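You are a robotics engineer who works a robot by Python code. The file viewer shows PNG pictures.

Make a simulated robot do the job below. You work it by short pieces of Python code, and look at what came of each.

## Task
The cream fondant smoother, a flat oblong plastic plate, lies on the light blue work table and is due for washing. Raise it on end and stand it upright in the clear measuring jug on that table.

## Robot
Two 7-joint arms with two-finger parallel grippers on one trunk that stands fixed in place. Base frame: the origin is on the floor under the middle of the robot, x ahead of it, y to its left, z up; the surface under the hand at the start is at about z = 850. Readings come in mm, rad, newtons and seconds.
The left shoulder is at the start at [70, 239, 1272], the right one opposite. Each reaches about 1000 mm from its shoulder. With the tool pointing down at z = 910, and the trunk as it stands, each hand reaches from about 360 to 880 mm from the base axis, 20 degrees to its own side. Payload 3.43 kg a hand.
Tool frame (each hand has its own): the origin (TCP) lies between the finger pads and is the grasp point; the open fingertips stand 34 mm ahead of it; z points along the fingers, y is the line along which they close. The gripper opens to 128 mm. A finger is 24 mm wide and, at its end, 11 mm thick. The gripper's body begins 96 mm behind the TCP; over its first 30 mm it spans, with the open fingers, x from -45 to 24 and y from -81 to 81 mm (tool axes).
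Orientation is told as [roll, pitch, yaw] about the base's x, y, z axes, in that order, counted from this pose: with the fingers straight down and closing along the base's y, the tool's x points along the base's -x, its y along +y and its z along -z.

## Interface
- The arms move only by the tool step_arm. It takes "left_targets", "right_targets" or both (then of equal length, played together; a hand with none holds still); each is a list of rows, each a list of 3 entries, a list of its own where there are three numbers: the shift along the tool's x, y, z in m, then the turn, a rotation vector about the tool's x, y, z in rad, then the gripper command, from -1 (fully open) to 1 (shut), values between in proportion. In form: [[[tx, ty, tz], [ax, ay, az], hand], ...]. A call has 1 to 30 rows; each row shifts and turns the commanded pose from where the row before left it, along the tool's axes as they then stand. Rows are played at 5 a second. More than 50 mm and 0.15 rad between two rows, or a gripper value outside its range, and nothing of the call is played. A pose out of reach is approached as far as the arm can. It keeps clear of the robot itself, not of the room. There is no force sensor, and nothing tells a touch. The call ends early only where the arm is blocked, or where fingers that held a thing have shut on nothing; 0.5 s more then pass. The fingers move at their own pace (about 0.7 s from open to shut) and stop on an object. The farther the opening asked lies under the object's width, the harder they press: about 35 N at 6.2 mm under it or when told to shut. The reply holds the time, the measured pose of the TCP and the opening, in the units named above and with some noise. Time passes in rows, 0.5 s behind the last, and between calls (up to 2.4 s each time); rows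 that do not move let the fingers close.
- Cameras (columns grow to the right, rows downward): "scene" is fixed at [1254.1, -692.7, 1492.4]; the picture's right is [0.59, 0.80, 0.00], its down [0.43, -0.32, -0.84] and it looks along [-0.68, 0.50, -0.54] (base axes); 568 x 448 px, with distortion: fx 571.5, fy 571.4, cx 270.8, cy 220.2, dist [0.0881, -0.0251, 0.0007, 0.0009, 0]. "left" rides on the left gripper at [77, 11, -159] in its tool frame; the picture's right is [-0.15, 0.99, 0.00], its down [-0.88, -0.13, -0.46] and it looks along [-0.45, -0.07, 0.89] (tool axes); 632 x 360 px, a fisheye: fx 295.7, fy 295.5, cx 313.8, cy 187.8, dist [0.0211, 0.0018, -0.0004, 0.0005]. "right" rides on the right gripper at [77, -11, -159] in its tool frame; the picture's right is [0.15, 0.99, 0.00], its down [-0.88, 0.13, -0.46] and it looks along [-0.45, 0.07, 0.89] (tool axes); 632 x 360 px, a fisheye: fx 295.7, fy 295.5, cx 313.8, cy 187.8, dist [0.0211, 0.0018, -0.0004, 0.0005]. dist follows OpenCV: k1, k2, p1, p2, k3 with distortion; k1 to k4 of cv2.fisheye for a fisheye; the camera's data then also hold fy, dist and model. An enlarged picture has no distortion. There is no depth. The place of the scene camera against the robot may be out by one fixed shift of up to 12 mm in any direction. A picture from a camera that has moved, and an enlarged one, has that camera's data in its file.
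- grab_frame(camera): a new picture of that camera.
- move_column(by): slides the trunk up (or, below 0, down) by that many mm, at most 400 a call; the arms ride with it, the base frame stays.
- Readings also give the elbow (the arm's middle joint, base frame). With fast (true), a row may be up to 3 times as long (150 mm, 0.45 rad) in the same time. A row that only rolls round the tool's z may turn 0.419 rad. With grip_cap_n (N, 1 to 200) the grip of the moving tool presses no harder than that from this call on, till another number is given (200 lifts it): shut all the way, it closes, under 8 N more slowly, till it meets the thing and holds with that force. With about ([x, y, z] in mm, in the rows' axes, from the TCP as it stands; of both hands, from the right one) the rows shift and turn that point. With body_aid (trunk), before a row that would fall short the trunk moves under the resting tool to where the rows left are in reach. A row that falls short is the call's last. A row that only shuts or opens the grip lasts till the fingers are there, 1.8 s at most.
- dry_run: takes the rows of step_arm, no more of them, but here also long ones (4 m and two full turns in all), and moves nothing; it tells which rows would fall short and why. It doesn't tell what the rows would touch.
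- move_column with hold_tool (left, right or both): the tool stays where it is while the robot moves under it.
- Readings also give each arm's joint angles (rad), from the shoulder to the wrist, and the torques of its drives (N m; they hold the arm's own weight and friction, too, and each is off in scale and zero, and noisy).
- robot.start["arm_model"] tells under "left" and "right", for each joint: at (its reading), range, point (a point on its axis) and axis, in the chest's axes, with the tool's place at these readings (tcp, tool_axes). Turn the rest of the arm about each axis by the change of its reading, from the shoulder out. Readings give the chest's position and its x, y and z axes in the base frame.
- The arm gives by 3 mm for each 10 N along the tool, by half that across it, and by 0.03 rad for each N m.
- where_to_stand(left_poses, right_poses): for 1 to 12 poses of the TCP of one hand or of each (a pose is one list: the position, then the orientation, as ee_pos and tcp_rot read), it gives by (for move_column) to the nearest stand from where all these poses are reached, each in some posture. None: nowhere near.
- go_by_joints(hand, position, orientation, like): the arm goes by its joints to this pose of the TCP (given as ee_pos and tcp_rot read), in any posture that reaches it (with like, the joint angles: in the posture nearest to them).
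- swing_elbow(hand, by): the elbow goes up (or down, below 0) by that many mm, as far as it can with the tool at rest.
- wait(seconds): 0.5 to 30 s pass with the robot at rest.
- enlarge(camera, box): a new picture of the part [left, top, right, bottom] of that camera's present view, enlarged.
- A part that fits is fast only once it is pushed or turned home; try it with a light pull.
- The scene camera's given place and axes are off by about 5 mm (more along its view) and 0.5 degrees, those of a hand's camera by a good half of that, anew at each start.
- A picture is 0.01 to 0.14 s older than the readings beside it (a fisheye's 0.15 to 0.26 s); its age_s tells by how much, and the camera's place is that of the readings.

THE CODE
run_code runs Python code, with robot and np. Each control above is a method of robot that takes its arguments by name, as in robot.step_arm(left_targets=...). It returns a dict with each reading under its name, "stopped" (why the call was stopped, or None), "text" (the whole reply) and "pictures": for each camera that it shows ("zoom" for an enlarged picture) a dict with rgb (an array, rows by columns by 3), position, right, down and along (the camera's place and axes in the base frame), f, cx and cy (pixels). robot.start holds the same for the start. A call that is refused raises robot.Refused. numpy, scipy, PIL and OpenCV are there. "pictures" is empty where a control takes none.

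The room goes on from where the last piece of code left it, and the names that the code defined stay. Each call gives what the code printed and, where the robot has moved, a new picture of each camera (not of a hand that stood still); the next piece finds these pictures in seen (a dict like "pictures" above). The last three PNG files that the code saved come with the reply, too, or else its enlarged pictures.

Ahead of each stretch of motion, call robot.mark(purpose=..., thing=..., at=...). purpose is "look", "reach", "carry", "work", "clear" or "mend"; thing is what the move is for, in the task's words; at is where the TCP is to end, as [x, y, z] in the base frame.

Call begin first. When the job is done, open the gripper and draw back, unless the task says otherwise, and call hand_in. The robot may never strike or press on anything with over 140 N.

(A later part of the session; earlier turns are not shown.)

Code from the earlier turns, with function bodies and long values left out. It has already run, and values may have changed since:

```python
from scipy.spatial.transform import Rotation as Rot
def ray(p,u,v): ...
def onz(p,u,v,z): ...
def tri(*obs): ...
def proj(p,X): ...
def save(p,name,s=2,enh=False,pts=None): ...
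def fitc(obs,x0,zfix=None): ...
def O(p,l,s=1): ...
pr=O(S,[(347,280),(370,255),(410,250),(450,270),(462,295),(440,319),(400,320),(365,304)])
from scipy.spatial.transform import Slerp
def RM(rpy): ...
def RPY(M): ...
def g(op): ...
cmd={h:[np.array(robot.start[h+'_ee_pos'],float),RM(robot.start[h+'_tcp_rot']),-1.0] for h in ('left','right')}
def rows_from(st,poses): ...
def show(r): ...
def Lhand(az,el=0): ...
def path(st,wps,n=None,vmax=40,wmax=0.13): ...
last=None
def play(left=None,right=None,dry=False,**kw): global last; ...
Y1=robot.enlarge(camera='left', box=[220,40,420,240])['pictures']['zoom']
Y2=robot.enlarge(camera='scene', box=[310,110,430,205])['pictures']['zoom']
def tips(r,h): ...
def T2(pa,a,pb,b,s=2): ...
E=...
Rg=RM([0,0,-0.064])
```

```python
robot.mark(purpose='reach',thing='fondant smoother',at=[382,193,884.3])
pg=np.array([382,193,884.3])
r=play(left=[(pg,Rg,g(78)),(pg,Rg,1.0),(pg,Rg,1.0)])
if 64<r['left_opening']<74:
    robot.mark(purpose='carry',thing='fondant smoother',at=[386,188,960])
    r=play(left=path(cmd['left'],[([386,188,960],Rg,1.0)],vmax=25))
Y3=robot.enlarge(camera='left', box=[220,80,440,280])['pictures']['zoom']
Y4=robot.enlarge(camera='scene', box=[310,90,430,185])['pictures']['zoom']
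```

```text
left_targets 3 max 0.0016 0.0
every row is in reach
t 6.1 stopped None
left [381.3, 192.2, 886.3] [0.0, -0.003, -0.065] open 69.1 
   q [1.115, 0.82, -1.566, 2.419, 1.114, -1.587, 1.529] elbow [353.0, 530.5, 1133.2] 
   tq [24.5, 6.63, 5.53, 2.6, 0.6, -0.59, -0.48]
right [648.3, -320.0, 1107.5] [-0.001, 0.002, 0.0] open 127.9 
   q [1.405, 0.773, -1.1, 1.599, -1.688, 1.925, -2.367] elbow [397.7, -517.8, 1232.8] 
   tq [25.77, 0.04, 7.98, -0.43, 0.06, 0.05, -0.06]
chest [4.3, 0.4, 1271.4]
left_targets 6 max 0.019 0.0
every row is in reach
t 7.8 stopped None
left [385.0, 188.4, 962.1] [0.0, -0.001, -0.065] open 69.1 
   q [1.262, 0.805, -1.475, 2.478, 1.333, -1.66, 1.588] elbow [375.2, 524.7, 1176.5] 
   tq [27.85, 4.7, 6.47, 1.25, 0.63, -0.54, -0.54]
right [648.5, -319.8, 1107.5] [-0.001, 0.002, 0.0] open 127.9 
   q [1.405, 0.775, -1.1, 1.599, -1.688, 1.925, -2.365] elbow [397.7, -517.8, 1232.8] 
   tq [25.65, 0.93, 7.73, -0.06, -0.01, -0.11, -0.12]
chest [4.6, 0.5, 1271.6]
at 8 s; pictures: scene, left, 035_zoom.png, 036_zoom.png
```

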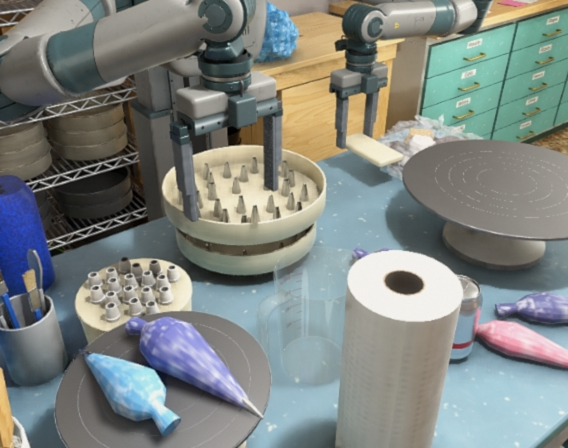

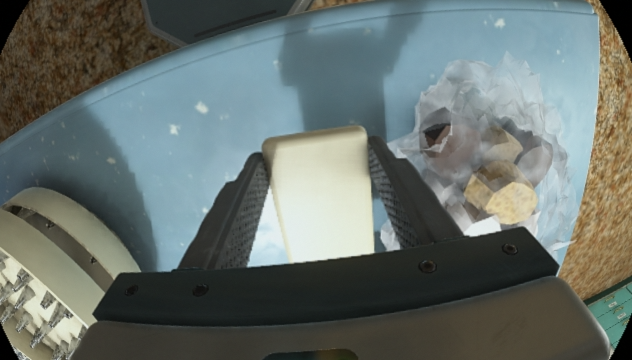

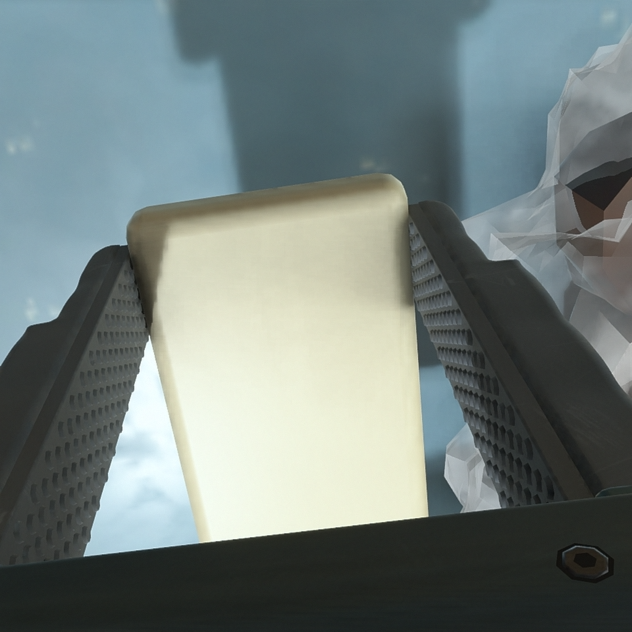

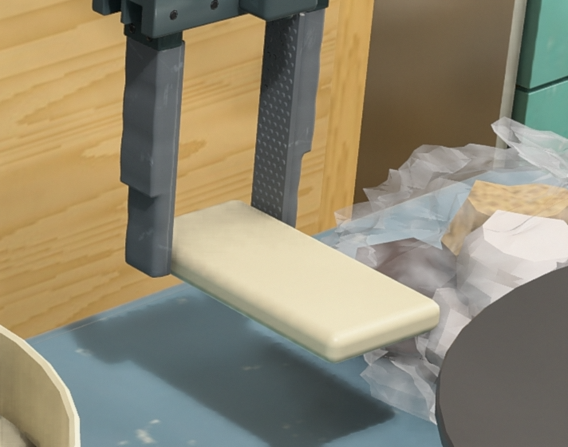

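```python
az=-70
RL=Lhand(az); H=np.array([650,-115,1125.]); RR=RM([0,0,np.radians(90+az)])
top=H+RL@np.array([-128,1.5,29.5]); print('top',top)
sl=Slerp([0,1],Rot.from_matrix([Rg,RL]))
n=22
Lp=path(cmd['left'],[([425,160,1050],sl(.2).as_matrix(),1.),([520,50,1115],sl(.58).as_matrix(),1.),(H,RL,1.)],n=n)
pre=top+[0,0,58]
Rp=path(cmd['right'],[([650,-285,1235],RM([0,0,.15]),g(90)),([655,-225,1305],RM([0,0,.28]),g(66)),(pre,RR,g(56))],n=n)
for (p,M,_),(q,N,_) in zip(Lp,Rp):
    pts=np.array([p+M@np.array(v) for v in [(-128,36,37),(-128,-36,37),(27,36,37),(27,-36,37),(24,81,-96),(24,-81,-96),(110,40,-150),(110,-20,-150)]])
    def cl(c,r_,z): return min(np.hypot(max(0,np.linalg.norm(x[:2]-c)-r_),max(0,x[2]-z)) for x in pts)
    print(p.round(),'turntable',round(cl([767,203],190,988)),'stand',round(cl([484,-189],155,998)),'end',(p+M@[-128,0,29]).round(),'rtip',(q+N@[0,0,34]).round())
play(left=Lp,right=Rp,dry=True)
```

```text
top [ 661.499 -142.208 1253.   ]
[389. 186. 969.] turntable 57 stand 175 end [517. 176. 943.] rtip [ 647. -319. 1080.]
[395. 183. 987.] turntable 49 stand 168 end [524. 168. 967.] rtip [ 647. -319. 1090.]
[ 404.  176. 1012.] turntable 37 stand 156 end [ 533.  155. 1002.] rtip [ 648. -316. 1106.]
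[ 414.  169. 1034.] turntable 43 stand 147 end [ 543.  141. 1033.] rtip [ 648. -313. 1122.]
[ 425.  160. 1050.] turntable 61 stand 144 end [ 552.  127. 1059.] rtip [ 648. -309. 1137.]
[ 436.  150. 1063.] turntable 81 stand 144 end [ 560.  112. 1082.] rtip [ 648. -305. 1152.]
[ 448.  138. 1074.] turntable 102 stand 145 end [ 568.   95. 1104.] rtip [ 649. -300. 1166.]
[ 460.  124. 1085.] turntable 122 stand 133 end [ 576.   78. 1124.] rtip [ 649. -294. 1180.]
[ 472.  109. 1095.] turntable 116 stand 122 end [ 584.   60. 1144.] rtip [ 650. -288. 1194.]
[ 485.   93. 1103.] turntable 110 stand 112 end [ 591.   42. 1161.] rtip [ 650. -282. 1207.]
[ 498.   77. 1109.] turntable 107 stand 103 end [ 597.   24. 1177.] rtip [ 651. -275. 1221.]
[ 512.   60. 1113.] turntable 106 stand 96 end [ 604.    6. 1190.] rtip [ 652. -266. 1236.]
[ 526.   43. 1116.] turntable 106 stand 91 end [ 610.  -10. 1201.] rtip [ 652. -255. 1250.]
[ 540.   26. 1118.] turntable 108 stand 89 end [ 616.  -27. 1211.] rtip [ 653. -244. 1261.]
[ 554.    8. 1120.] turntable 113 stand 89 end [ 621.  -43. 1220.] rtip [ 654. -232. 1269.]
[ 569.  -11. 1121.] turntable 119 stand 92 end [ 627.  -60. 1228.] rtip [ 655. -220. 1272.]
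[ 585.  -30. 1122.] turntable 95 stand 94 end [ 633.  -76. 1235.] rtip [ 656. -206. 1274.]
[ 600.  -51. 1124.] turntable 74 stand 96 end [ 640.  -93. 1242.] rtip [ 658. -192. 1275.]
[ 617.  -71. 1124.] turntable 56 stand 97 end [ 646. -109. 1247.] rtip [ 659. -176. 1276.]
[ 633.  -93. 1125.] turntable 42 stand 91 end [ 653. -126. 1250.] rtip [ 660. -160. 1277.]
[ 644. -108. 1125.] turntable 35 stand 80 end [ 657. -137. 1252.] rtip [ 661. -148. 1277.]
[ 650. -115. 1125.] turntable 33 stand 76 end [ 660. -142. 1253.] rtip [ 661. -142. 1277.]
left_targets 22 max 0.0277 0.094
right_targets 22 max 0.0175 0.022
left hand would fall short: row 3, 4, 6 (row 3: joint 4 at its end (1 is at the shoulder); short by 15.0 mm and 0.052 rad; another posture of the arm reaches the last pose; with body_aid the robot looks for a place from which the rows are in reach)
at 8 s; pictures: scene
```

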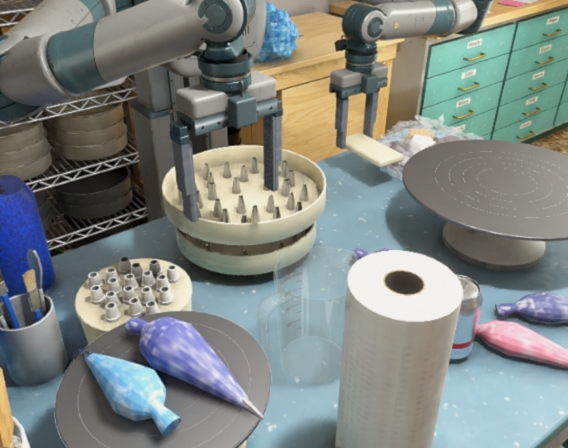

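```python
H=np.array([650,-115,1130.]); top=H+RL@np.array([-128,1.5,29.5]); pre=top+[0,0,58]
R1=RM([0,0,-0.33]); sl=Slerp([0,1],Rot.from_matrix([R1,RL]))
Lp=path(cmd['left'],[([428,140,1045],R1,1.),([535,25,1115],sl(.48).as_matrix(),1.),(H,RL,1.)],n=n)
Rp=path(cmd['right'],[([650,-285,1240],RM([0,0,.15]),g(90)),([655,-225,1310],RM([0,0,.28]),g(66)),(pre,RR,g(56))],n=n)
cs=[]
for (p,M,_),(q,N,_) in zip(Lp,Rp):
    pts=np.array([p+M@np.array(v) for v in [(-128,36,37),(-128,-36,37),(27,36,37),(27,-36,37),(24,81,-96),(24,-81,-96),(110,40,-150),(110,-20,-150)]])
    cs.append((round(cl([767,203],190,988)),round(cl([484,-189],155,998))))
print(cs)
if np.min(cs)>25:
    robot.mark(purpose='carry',thing='fondant smoother',at=H.tolist())
    r=play(left=Lp,right=Rp)
```

```text
[(56, 171), (47, 155), (36, 132), (33, 110), (44, 96), (63, 93), (85, 100), (106, 108), (113, 98), (109, 91), (107, 86), (106, 83), (108, 83), (112, 85), (118, 88), (124, 92), (102, 95), (81, 98), (63, 101), (49, 92), (41, 82), (37, 77)]
left_targets 22 max 0.0342 0.105
right_targets 22 max 0.0177 0.022
every row is in reach
t 13.4 stopped None
left [649.0, -115.7, 1130.8] [-0.247, -1.567, -0.974] open 69.1 
   q [1.136, 0.497, -1.342, 1.812, 0.899, -0.105, 0.3] elbow [428.7, 417.5, 1113.2] 
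   tq [36.52, 2.35, 10.06, 3.07, 0.47, 0.36, -0.56]
right [660.5, -141.4, 1318.4] [0.0, 0.003, 0.348] open 57.9 
   q [2.028, 0.403, -1.578, 1.269, -1.213, 1.854, -2.576] elbow [435.5, -378.0, 1451.0] 
   tq [28.0, -2.48, 8.04, -4.29, 0.12, 0.06, -0.11]
chest [5.8, -0.0, 1270.7]
at 13 s; pictures: scene, right, left
```

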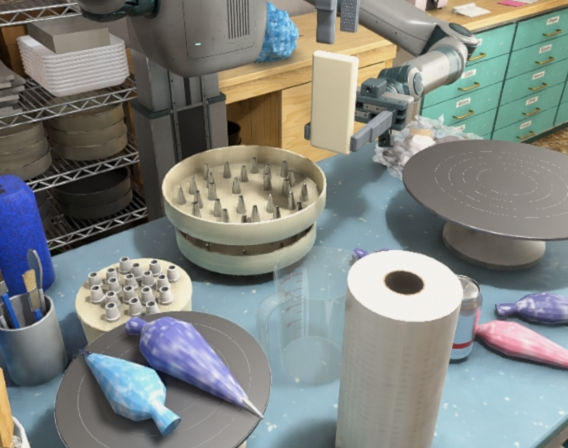

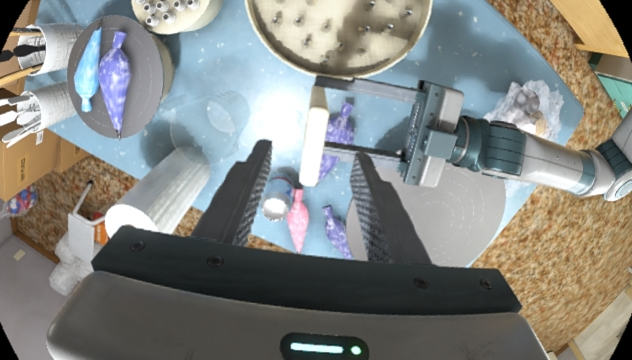

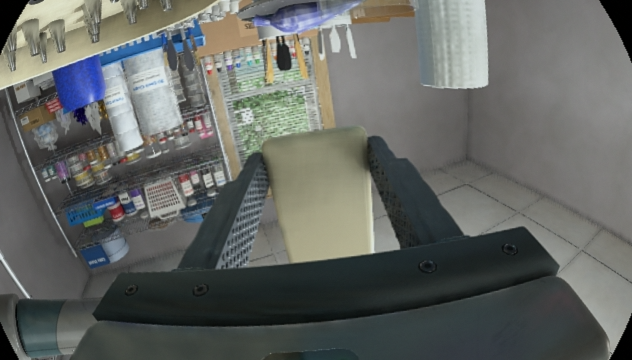

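```python
W1=robot.enlarge(camera='right', box=[240,60,390,210])['pictures']['zoom']
W2=robot.enlarge(camera='scene', box=[245,10,435,160])['pictures']['zoom']
W3=robot.enlarge(camera='right', box=[100,70,270,240])['pictures']['zoom']
def pose(r,h): return np.array(r[h+'_ee_pos']),RM(r[h+'_tcp_rot'])
p,M=pose(last,'left')
box=np.array([p+M@[x,y+1.5,z+29.5] for x in (-128,26) for y in (-35.5,35.5) for z in (-7,7)])
def circ(c,r_,z,n=36): a=np.linspace(0,2*np.pi,n,endpoint=False); return np.c_[c[0]+r_*np.cos(a),c[1]+r_*np.sin(a),np.full(n,z)]
pts=np.r_[box,tips(last,'right'),tips(last,'left')]
save(W1,'a.png',2,False,pts);save(W2,'b.png',2,False,pts);save(W3,'c.png',2,True,np.r_[circ([797,-282],59,1021),circ([797,-282],46.5,854)])
```

```text
at 13 s; pictures: a.png, b.png, c.png
```

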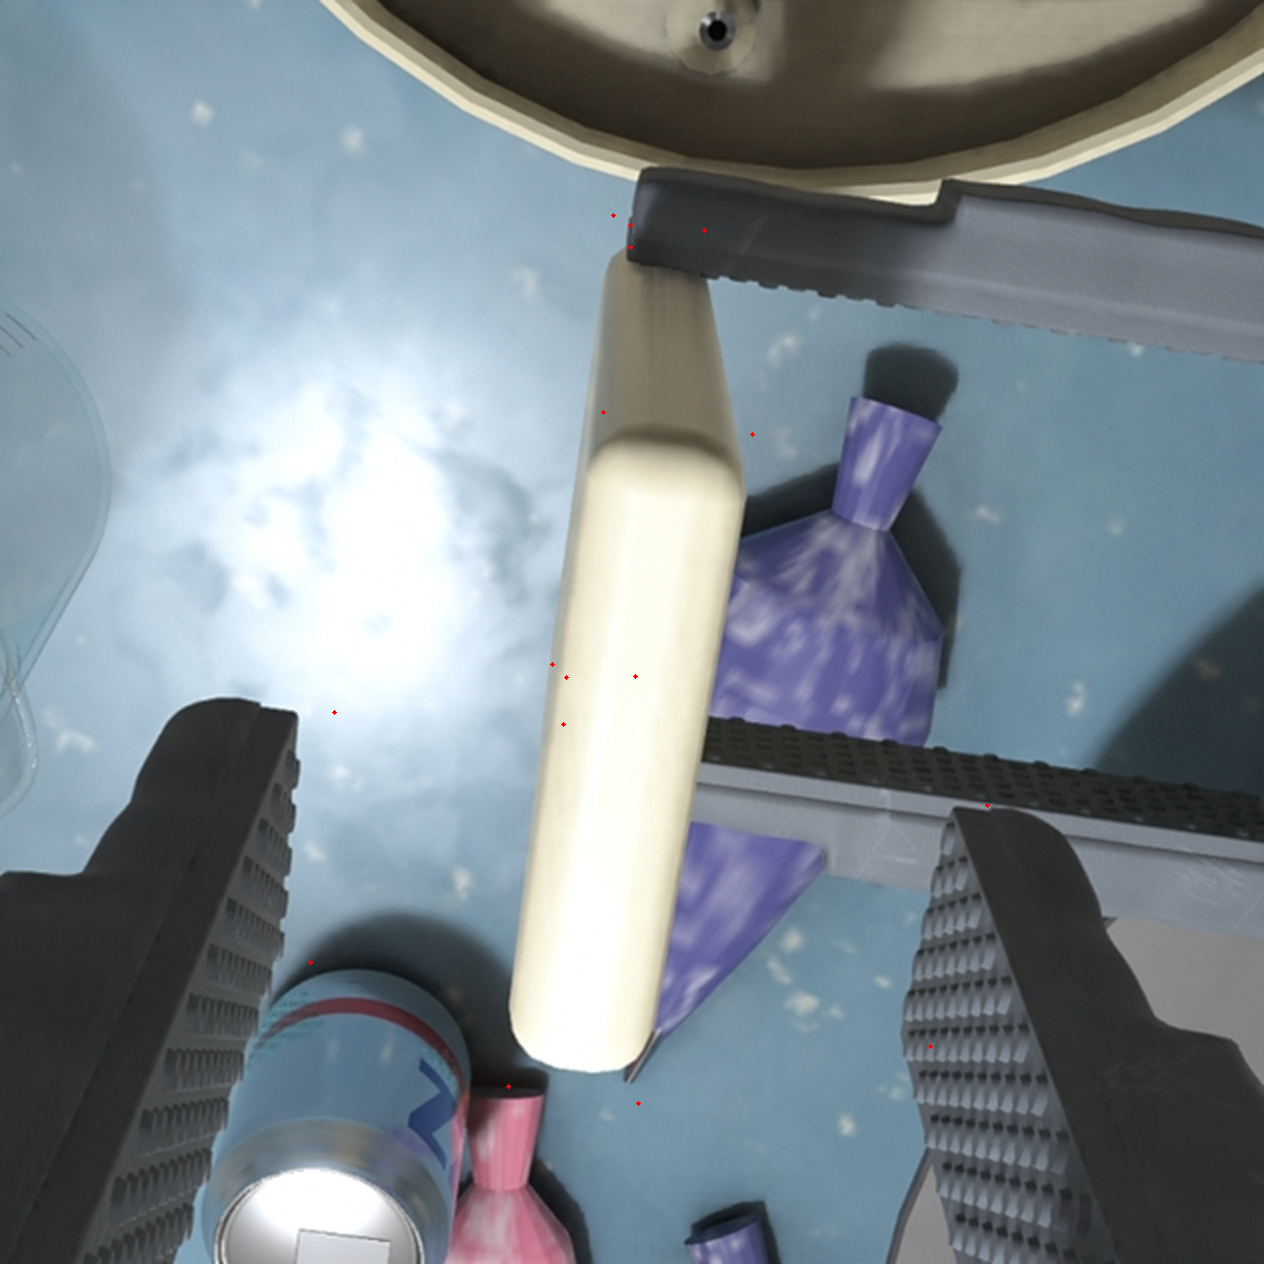

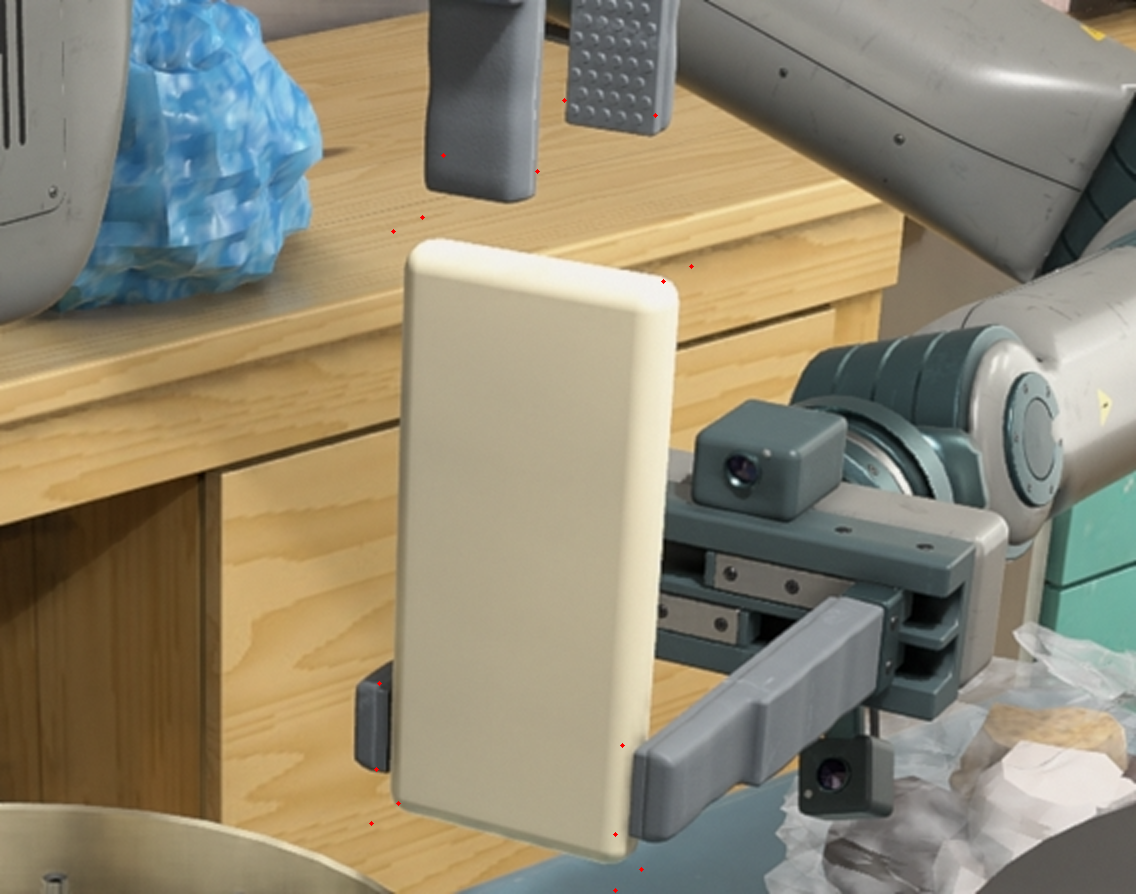

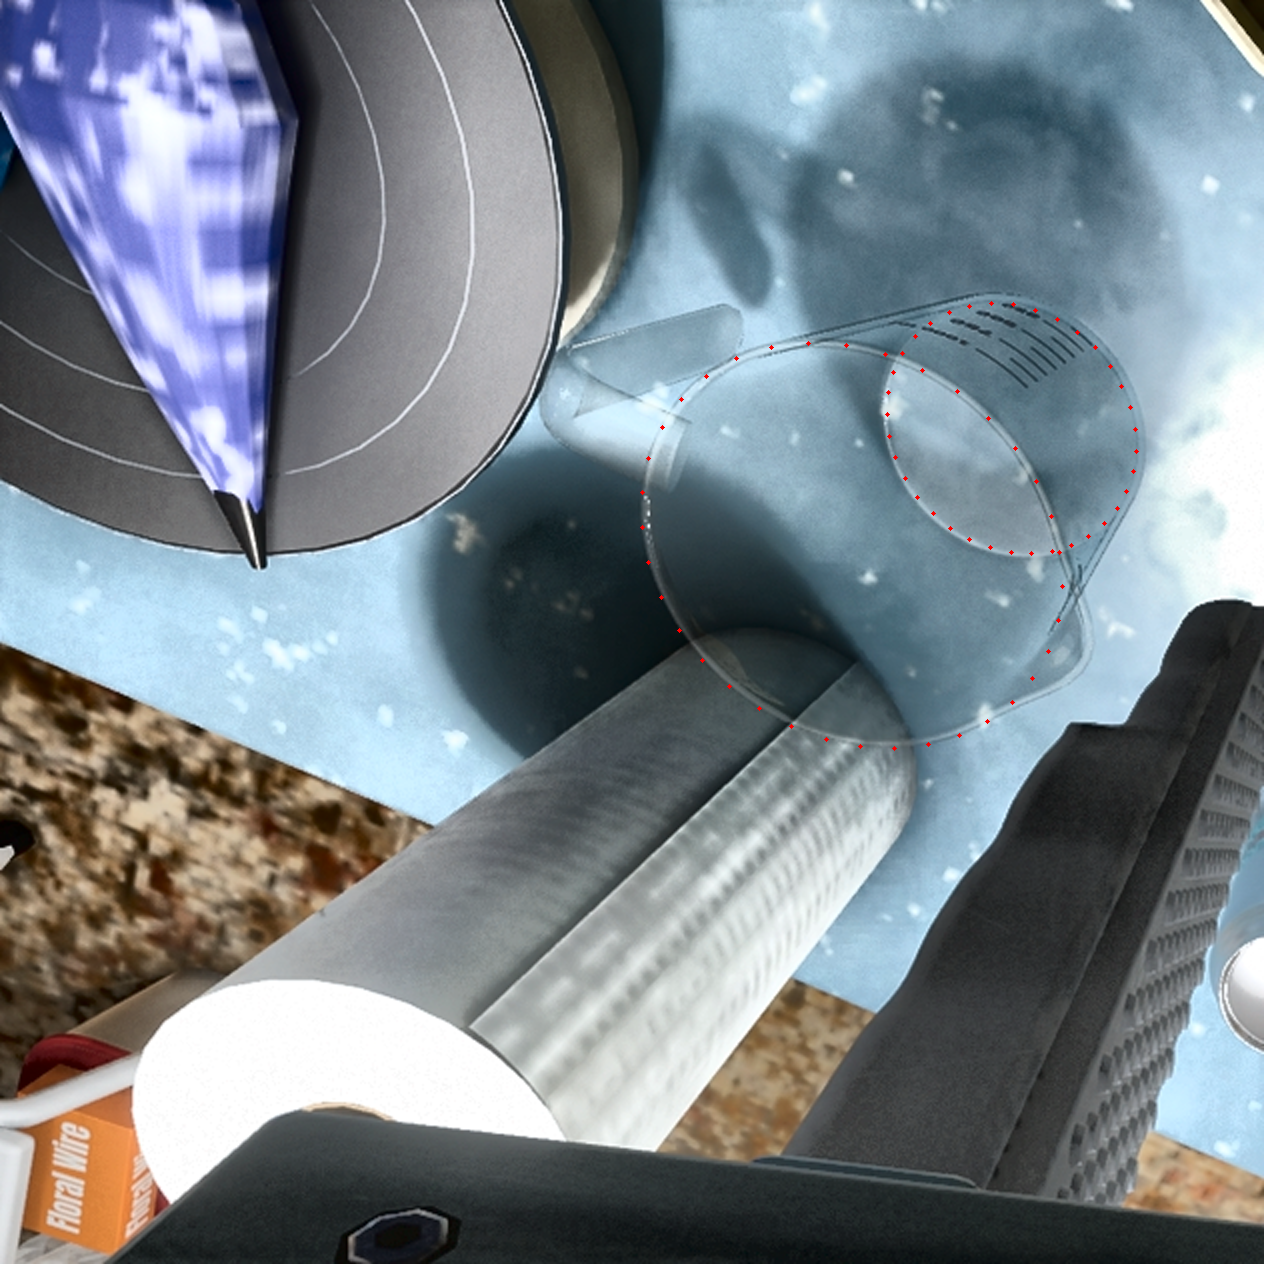

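```python
gp=top+RR@np.array([0,2.0,0])+[0.5,0,-6]
robot.mark(purpose='reach',thing='fondant smoother',at=gp.tolist())
r=play(right=path(cmd['right'],[(gp,RR,g(36))],vmax=25)+[(gp,RR,g(22)),(gp,RR,1.0),(gp,RR,1.0)])
W4=robot.enlarge(camera='right', box=[220,60,420,260])['pictures']['zoom']
W5=robot.enlarge(camera='scene', box=[245,10,435,160])['pictures']['zoom']
pr2=O(W3,[(133,1090),(170,1015),(290,980),(400,995),(480,1035),(560,1130)],2)
print('roll',fitc(pr+pr2,[960,-300,58,1120]))
```

```text
right_targets 8 max 0.0213 0.0
every row is in reach
t 15.7 stopped None
left [649.3, -114.9, 1131.1] [-0.051, -1.568, -1.166] open 69.1 
   q [1.134, 0.499, -1.344, 1.812, 0.899, -0.103, 0.298] elbow [428.1, 416.2, 1115.5] 
   tq [38.03, 1.82, 9.3, 2.96, 0.57, 0.47, -0.42]
right [660.0, -140.0, 1253.5] [-0.004, 0.0, 0.348] open 15.1 
   q [1.955, 0.445, -1.613, 1.396, -1.255, 1.751, -2.519] elbow [442.4, -393.1, 1420.8] 
   tq [28.41, -3.35, 8.09, -3.27, 0.53, -0.11, -0.11]
chest [6.3, -0.1, 1272.1]
roll (array([ 968.091, -317.473,   56.916, 1129.951]), np.float64(2.04))
at 16 s; pictures: scene, right, left, 048_zoom.png, 049_zoom.png
```

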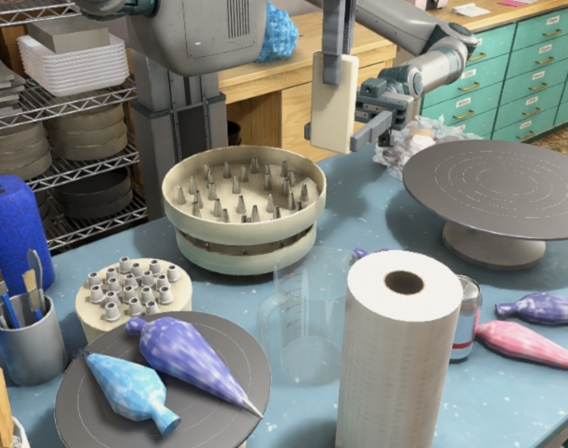

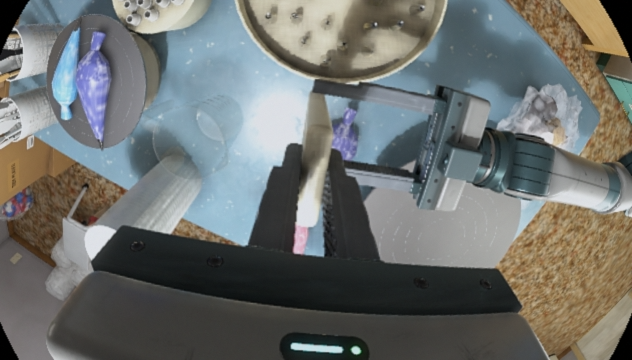

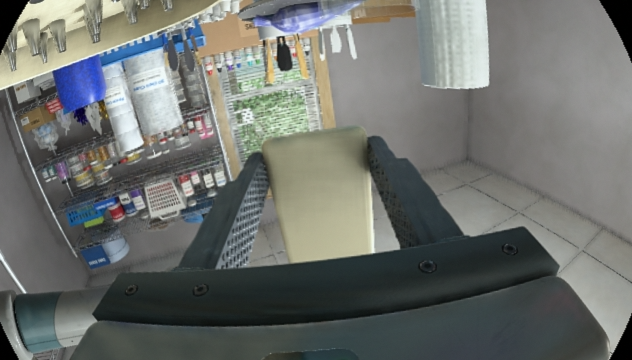

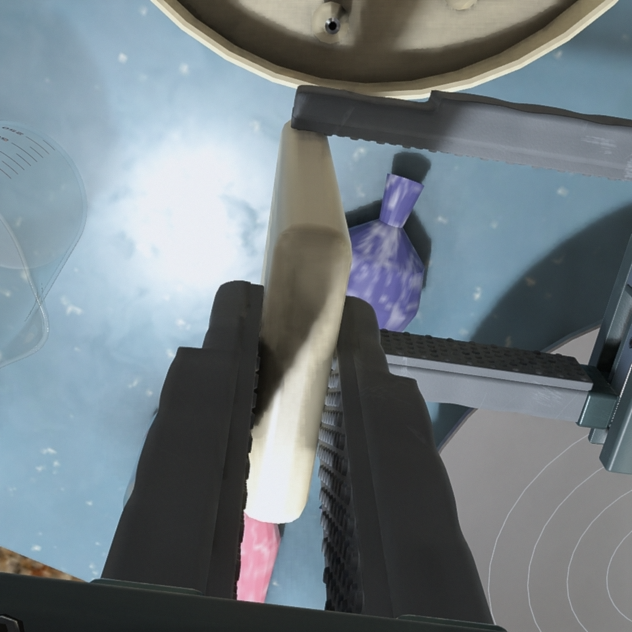

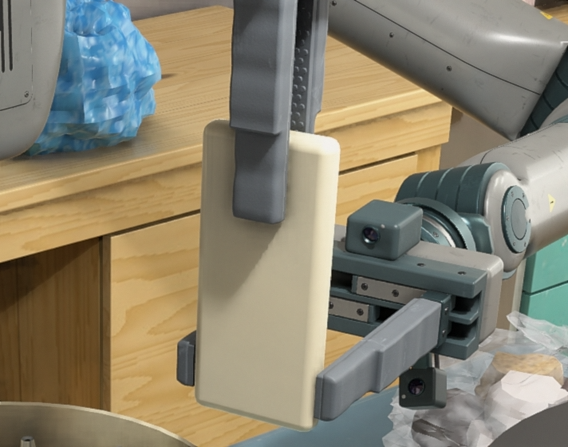

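```python
Lb=H+RL@np.array([0,0,-80])+[0,0,15]
robot.mark(purpose='clear',thing='fondant smoother',at=Lb.tolist())
st=(H,RL,g(100))
r=play(left=[(H,RL,g(100)),st]+path(list(st),[(Lb,RL,g(110))],vmax=35))
print(r['right_opening'])
if r['right_opening']>12:
    J=np.array([797,-282,1192.])
    robot.mark(purpose='carry',thing='fondant smoother',at=[797,-282,1003])
    r=play(right=path(cmd['right'],[([745,-230,1235],RR,1.),(J,RR,1.)],vmax=32))
V1=robot.enlarge(camera='right', box=[220,30,420,230])['pictures']['zoom']
V2=robot.enlarge(camera='scene', box=[200,90,450,300])['pictures']['zoom']
def boxR(r):
    p,M=pose(r,'right'); return np.array([p+M@[x,y,z] for x in (-35.5,35.5) for y in (-7.5,7.5) for z in (-5.5,148.5)])
jug=np.r_[circ([797,-282],59,1021),circ([797,-282],46.5,854)]
save(V1,'a.png',2,True,np.r_[jug,boxR(last)]);save(V2,'b.png',2,False,np.r_[jug,boxR(last),tips(last,'right')])
```

```text
left_targets 7 max 0.0271 0.0
every row is in reach
t 17.9 stopped None
left [620.5, -37.9, 1146.0] [2.552, -1.57, 2.51] open 110.0 
   q [1.173, 0.698, -1.382, 1.967, 0.935, -0.049, 0.323] elbow [394.6, 492.0, 1142.9] 
   tq [33.35, 4.84, 8.84, 2.94, 0.55, 0.33, -0.56]
right [659.8, -139.9, 1251.8] [0.003, -0.001, 0.349] open 15.1 
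   q [1.953, 0.445, -1.611, 1.393, -1.253, 1.749, -2.52] elbow [441.3, -395.1, 1417.5] 
   tq [27.69, -2.44, 8.21, -3.67, -0.01, 0.04, -0.07]
chest [6.0, 0.4, 1272.1]
15.1
right_targets 10 max 0.0267 0.0
right hand would fall short: row 8, 9, 10 (row 8: joint 7 at its end (1 is at the shoulder); short by 15.0 mm and 0.0 rad; another posture of the arm reaches the last pose; with body_aid the robot looks for a place from which the rows are in reach)
at 18 s; pictures: scene, left, a.png, b.png
```

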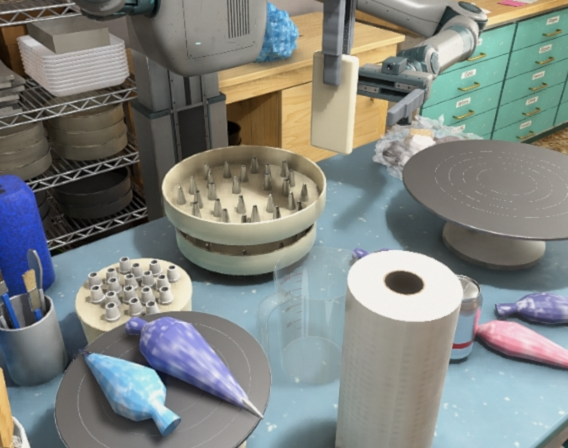

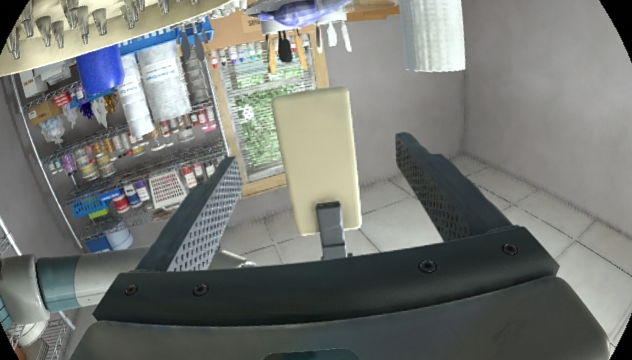

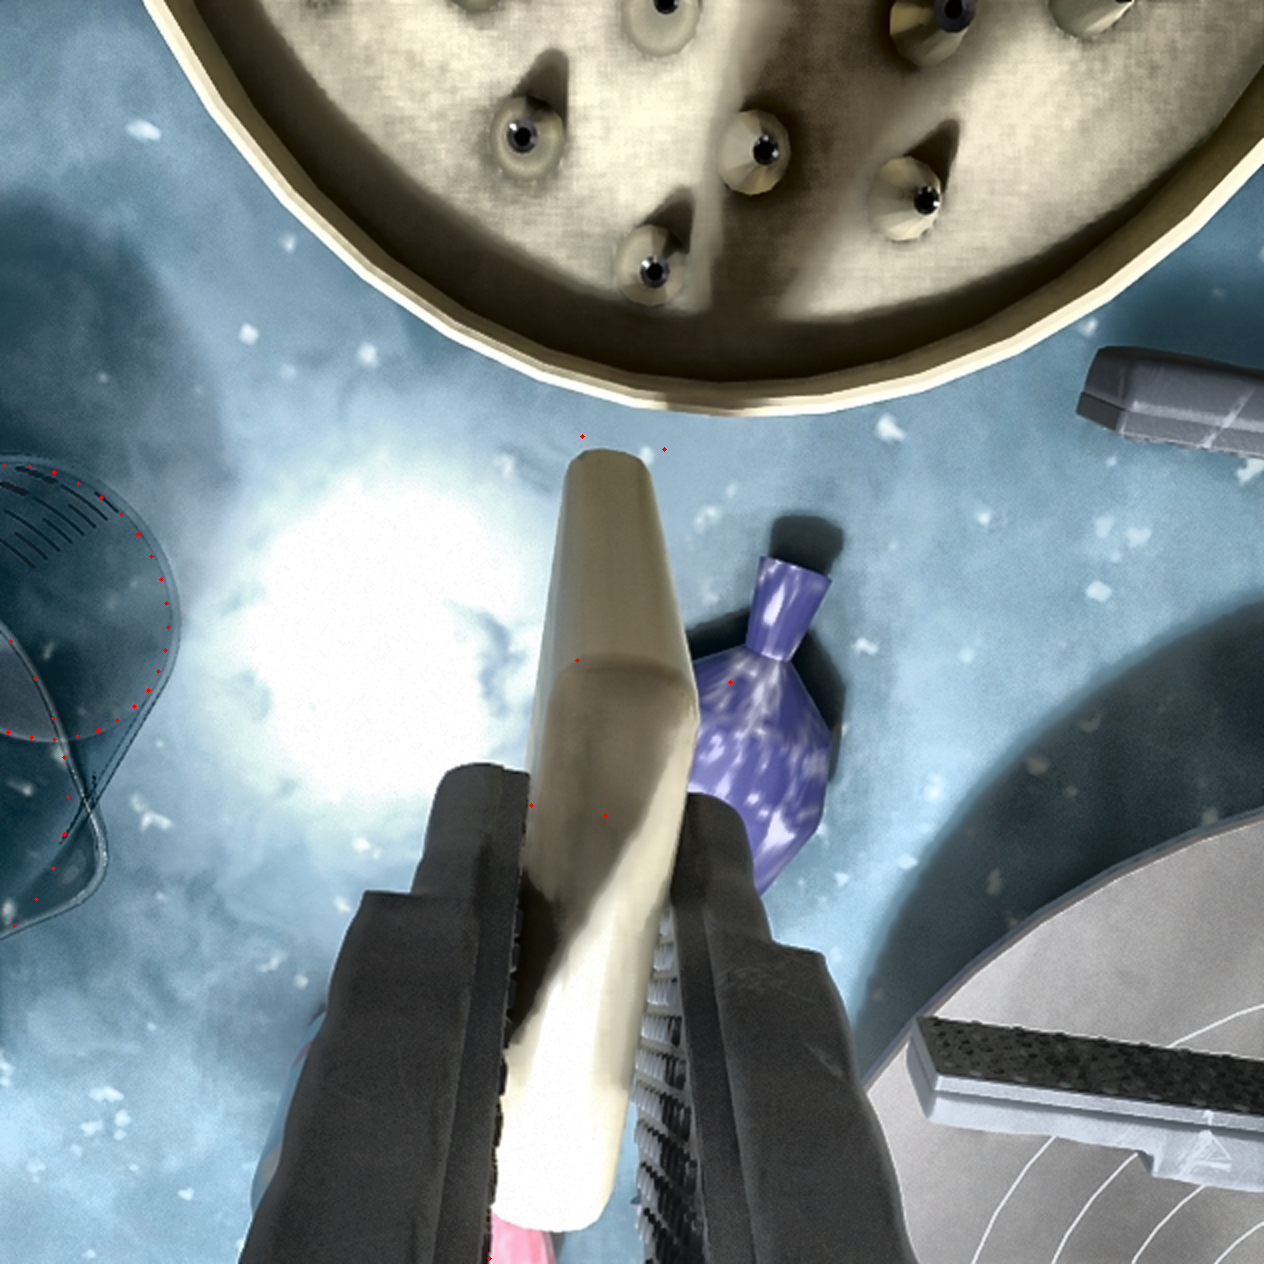

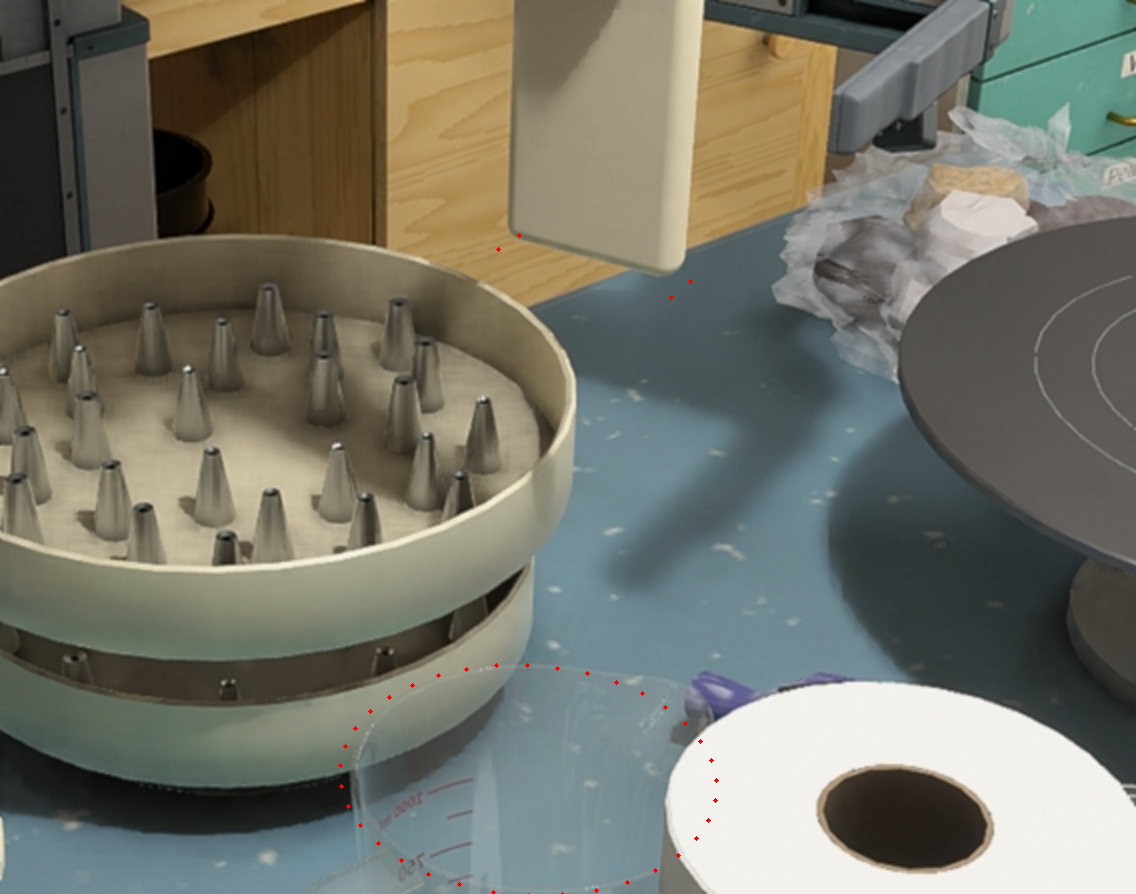

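```python
U1=robot.enlarge(camera='left', box=[225,70,415,260])['pictures']['zoom']
rH=last
save(U1,'a.png',2,False,np.r_[boxR(last),tips(last,'right')])
for yw in (0,-0.2):
    RJ=RM([0,0,yw])
    pa=path(cmd['right'],[([745,-230,1235],RM([0,0,.35*.4+.6*yw]),1.),(J,RJ,1.)],vmax=32)
    play(right=pa+path(list(pa[-1]),[([797,-282,1000],RJ,1.)],vmax=30),dry=True)
```

```text
right_targets 20 max 0.0267 0.044
every row is in reach
right_targets 20 max 0.0267 0.069
every row is in reach
at 18 s; pictures: scene, a.png
```

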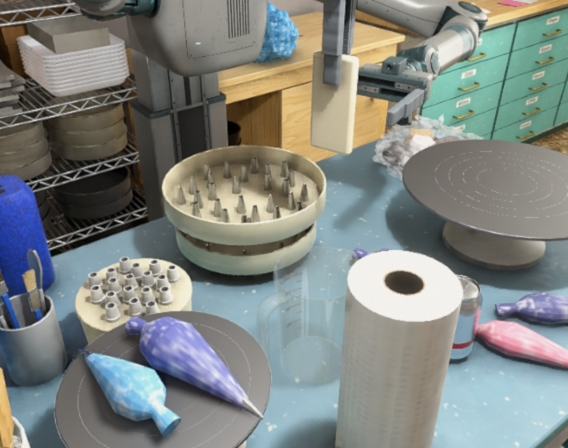

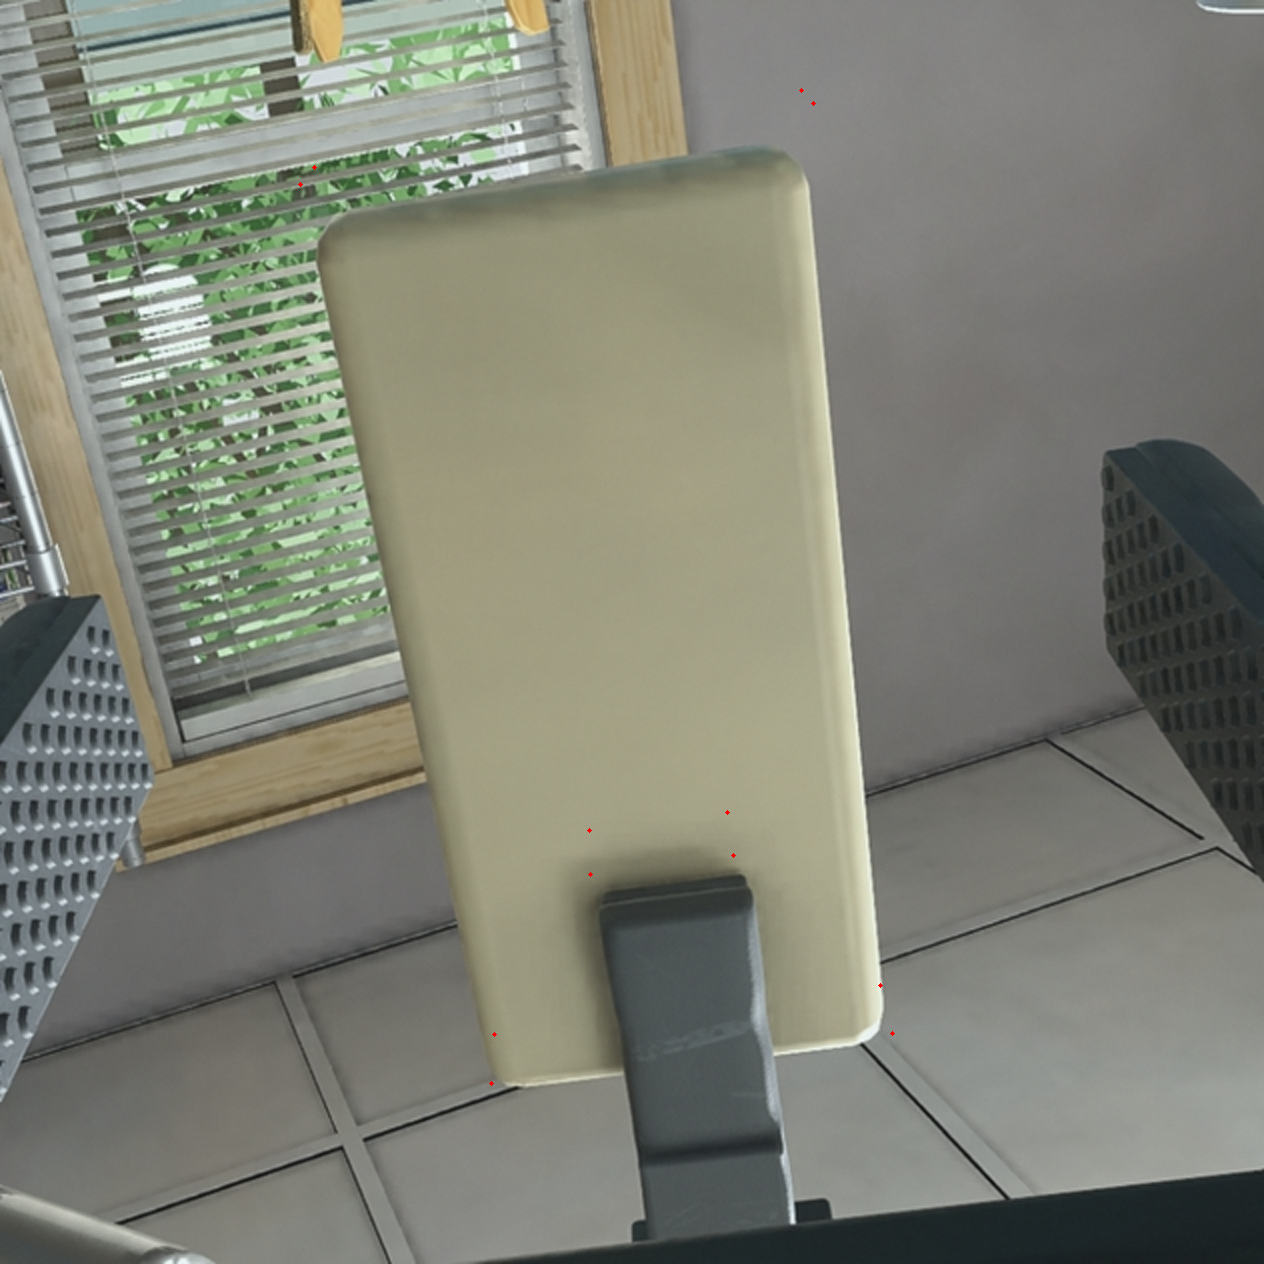

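```python
def intool(pc,u,v,r,yy,s=2):
    p,M=pose(r,'right'); o,d=ray(*O(pc,[(u,v)],s)[0]); o=M.T@(o-p); d=M.T@d
    return o+d*(yy-o[1])/d[1]
for nm,q,yy in [('tip',(606,892),8),('tip',(744,875),8),('bot',(380,205),2),('bot',(740,149),2),('top',(540,1085),3),('top',(840,1046),3),('s1',(322,290),0),('s1',(490,1050),0),('s2',(811,210),2),('s2',(882,1000),2)]:
    print(nm,intool(U1,*q,rH,yy))
RJ=RM([0,0,-0.1])
robot.mark(purpose='carry',thing='fondant smoother',at=[797,-282,1000])
r=play(right=path(cmd['right'],[([745,-230,1235],RM([0,0,.08]),1.),(J,RJ,1.)],vmax=32))
V1=robot.enlarge(camera='right', box=[220,30,420,230])['pictures']['zoom']
V2=robot.enlarge(camera='scene', box=[200,90,450,300])['pictures']['zoom']
save(V1,'a.png',2,True,np.r_[jug,boxR(last)]);save(V2,'b.png',2,False,np.r_[jug,boxR(last),tips(last,'right')])
```

```text
tip [ 9.763  8.    30.429]
tip [-13.325   8.     30.245]
bot [ 25.802   2.    143.289]
bot [-25.465   2.    143.268]
top [ 27.587   3.    -10.553]
top [-26.544   3.    -10.136]
s1 [ 36.793   0.    132.533]
s1 [35.666  0.    -3.746]
s2 [-34.544   2.    133.594]
s2 [-34.751   2.     -2.15 ]
right_targets 10 max 0.0267 0.057
every row is in reach
t 20.3 stopped None
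left [620.6, -38.3, 1145.6] [1.902, -1.57, -3.121] open 110.0 
   q [1.171, 0.698, -1.382, 1.969, 0.935, -0.049, 0.321] elbow [394.6, 492.0, 1142.9] 
   tq [34.77, 5.24, 8.32, 2.63, 0.58, 0.38, -0.38]
right [795.7, -281.3, 1194.5] [0.0, -0.003, -0.099] open 15.0 
   q [1.827, 0.379, -1.691, 0.735, -1.396, 1.724, -2.686] elbow [468.0, -365.4, 1373.5] 
   tq [32.37, -1.76, 5.49, -2.74, -0.11, -0.13, -0.1]
chest [6.6, 0.1, 1272.1]
at 20 s; pictures: scene, right, left, a.png, b.png
```

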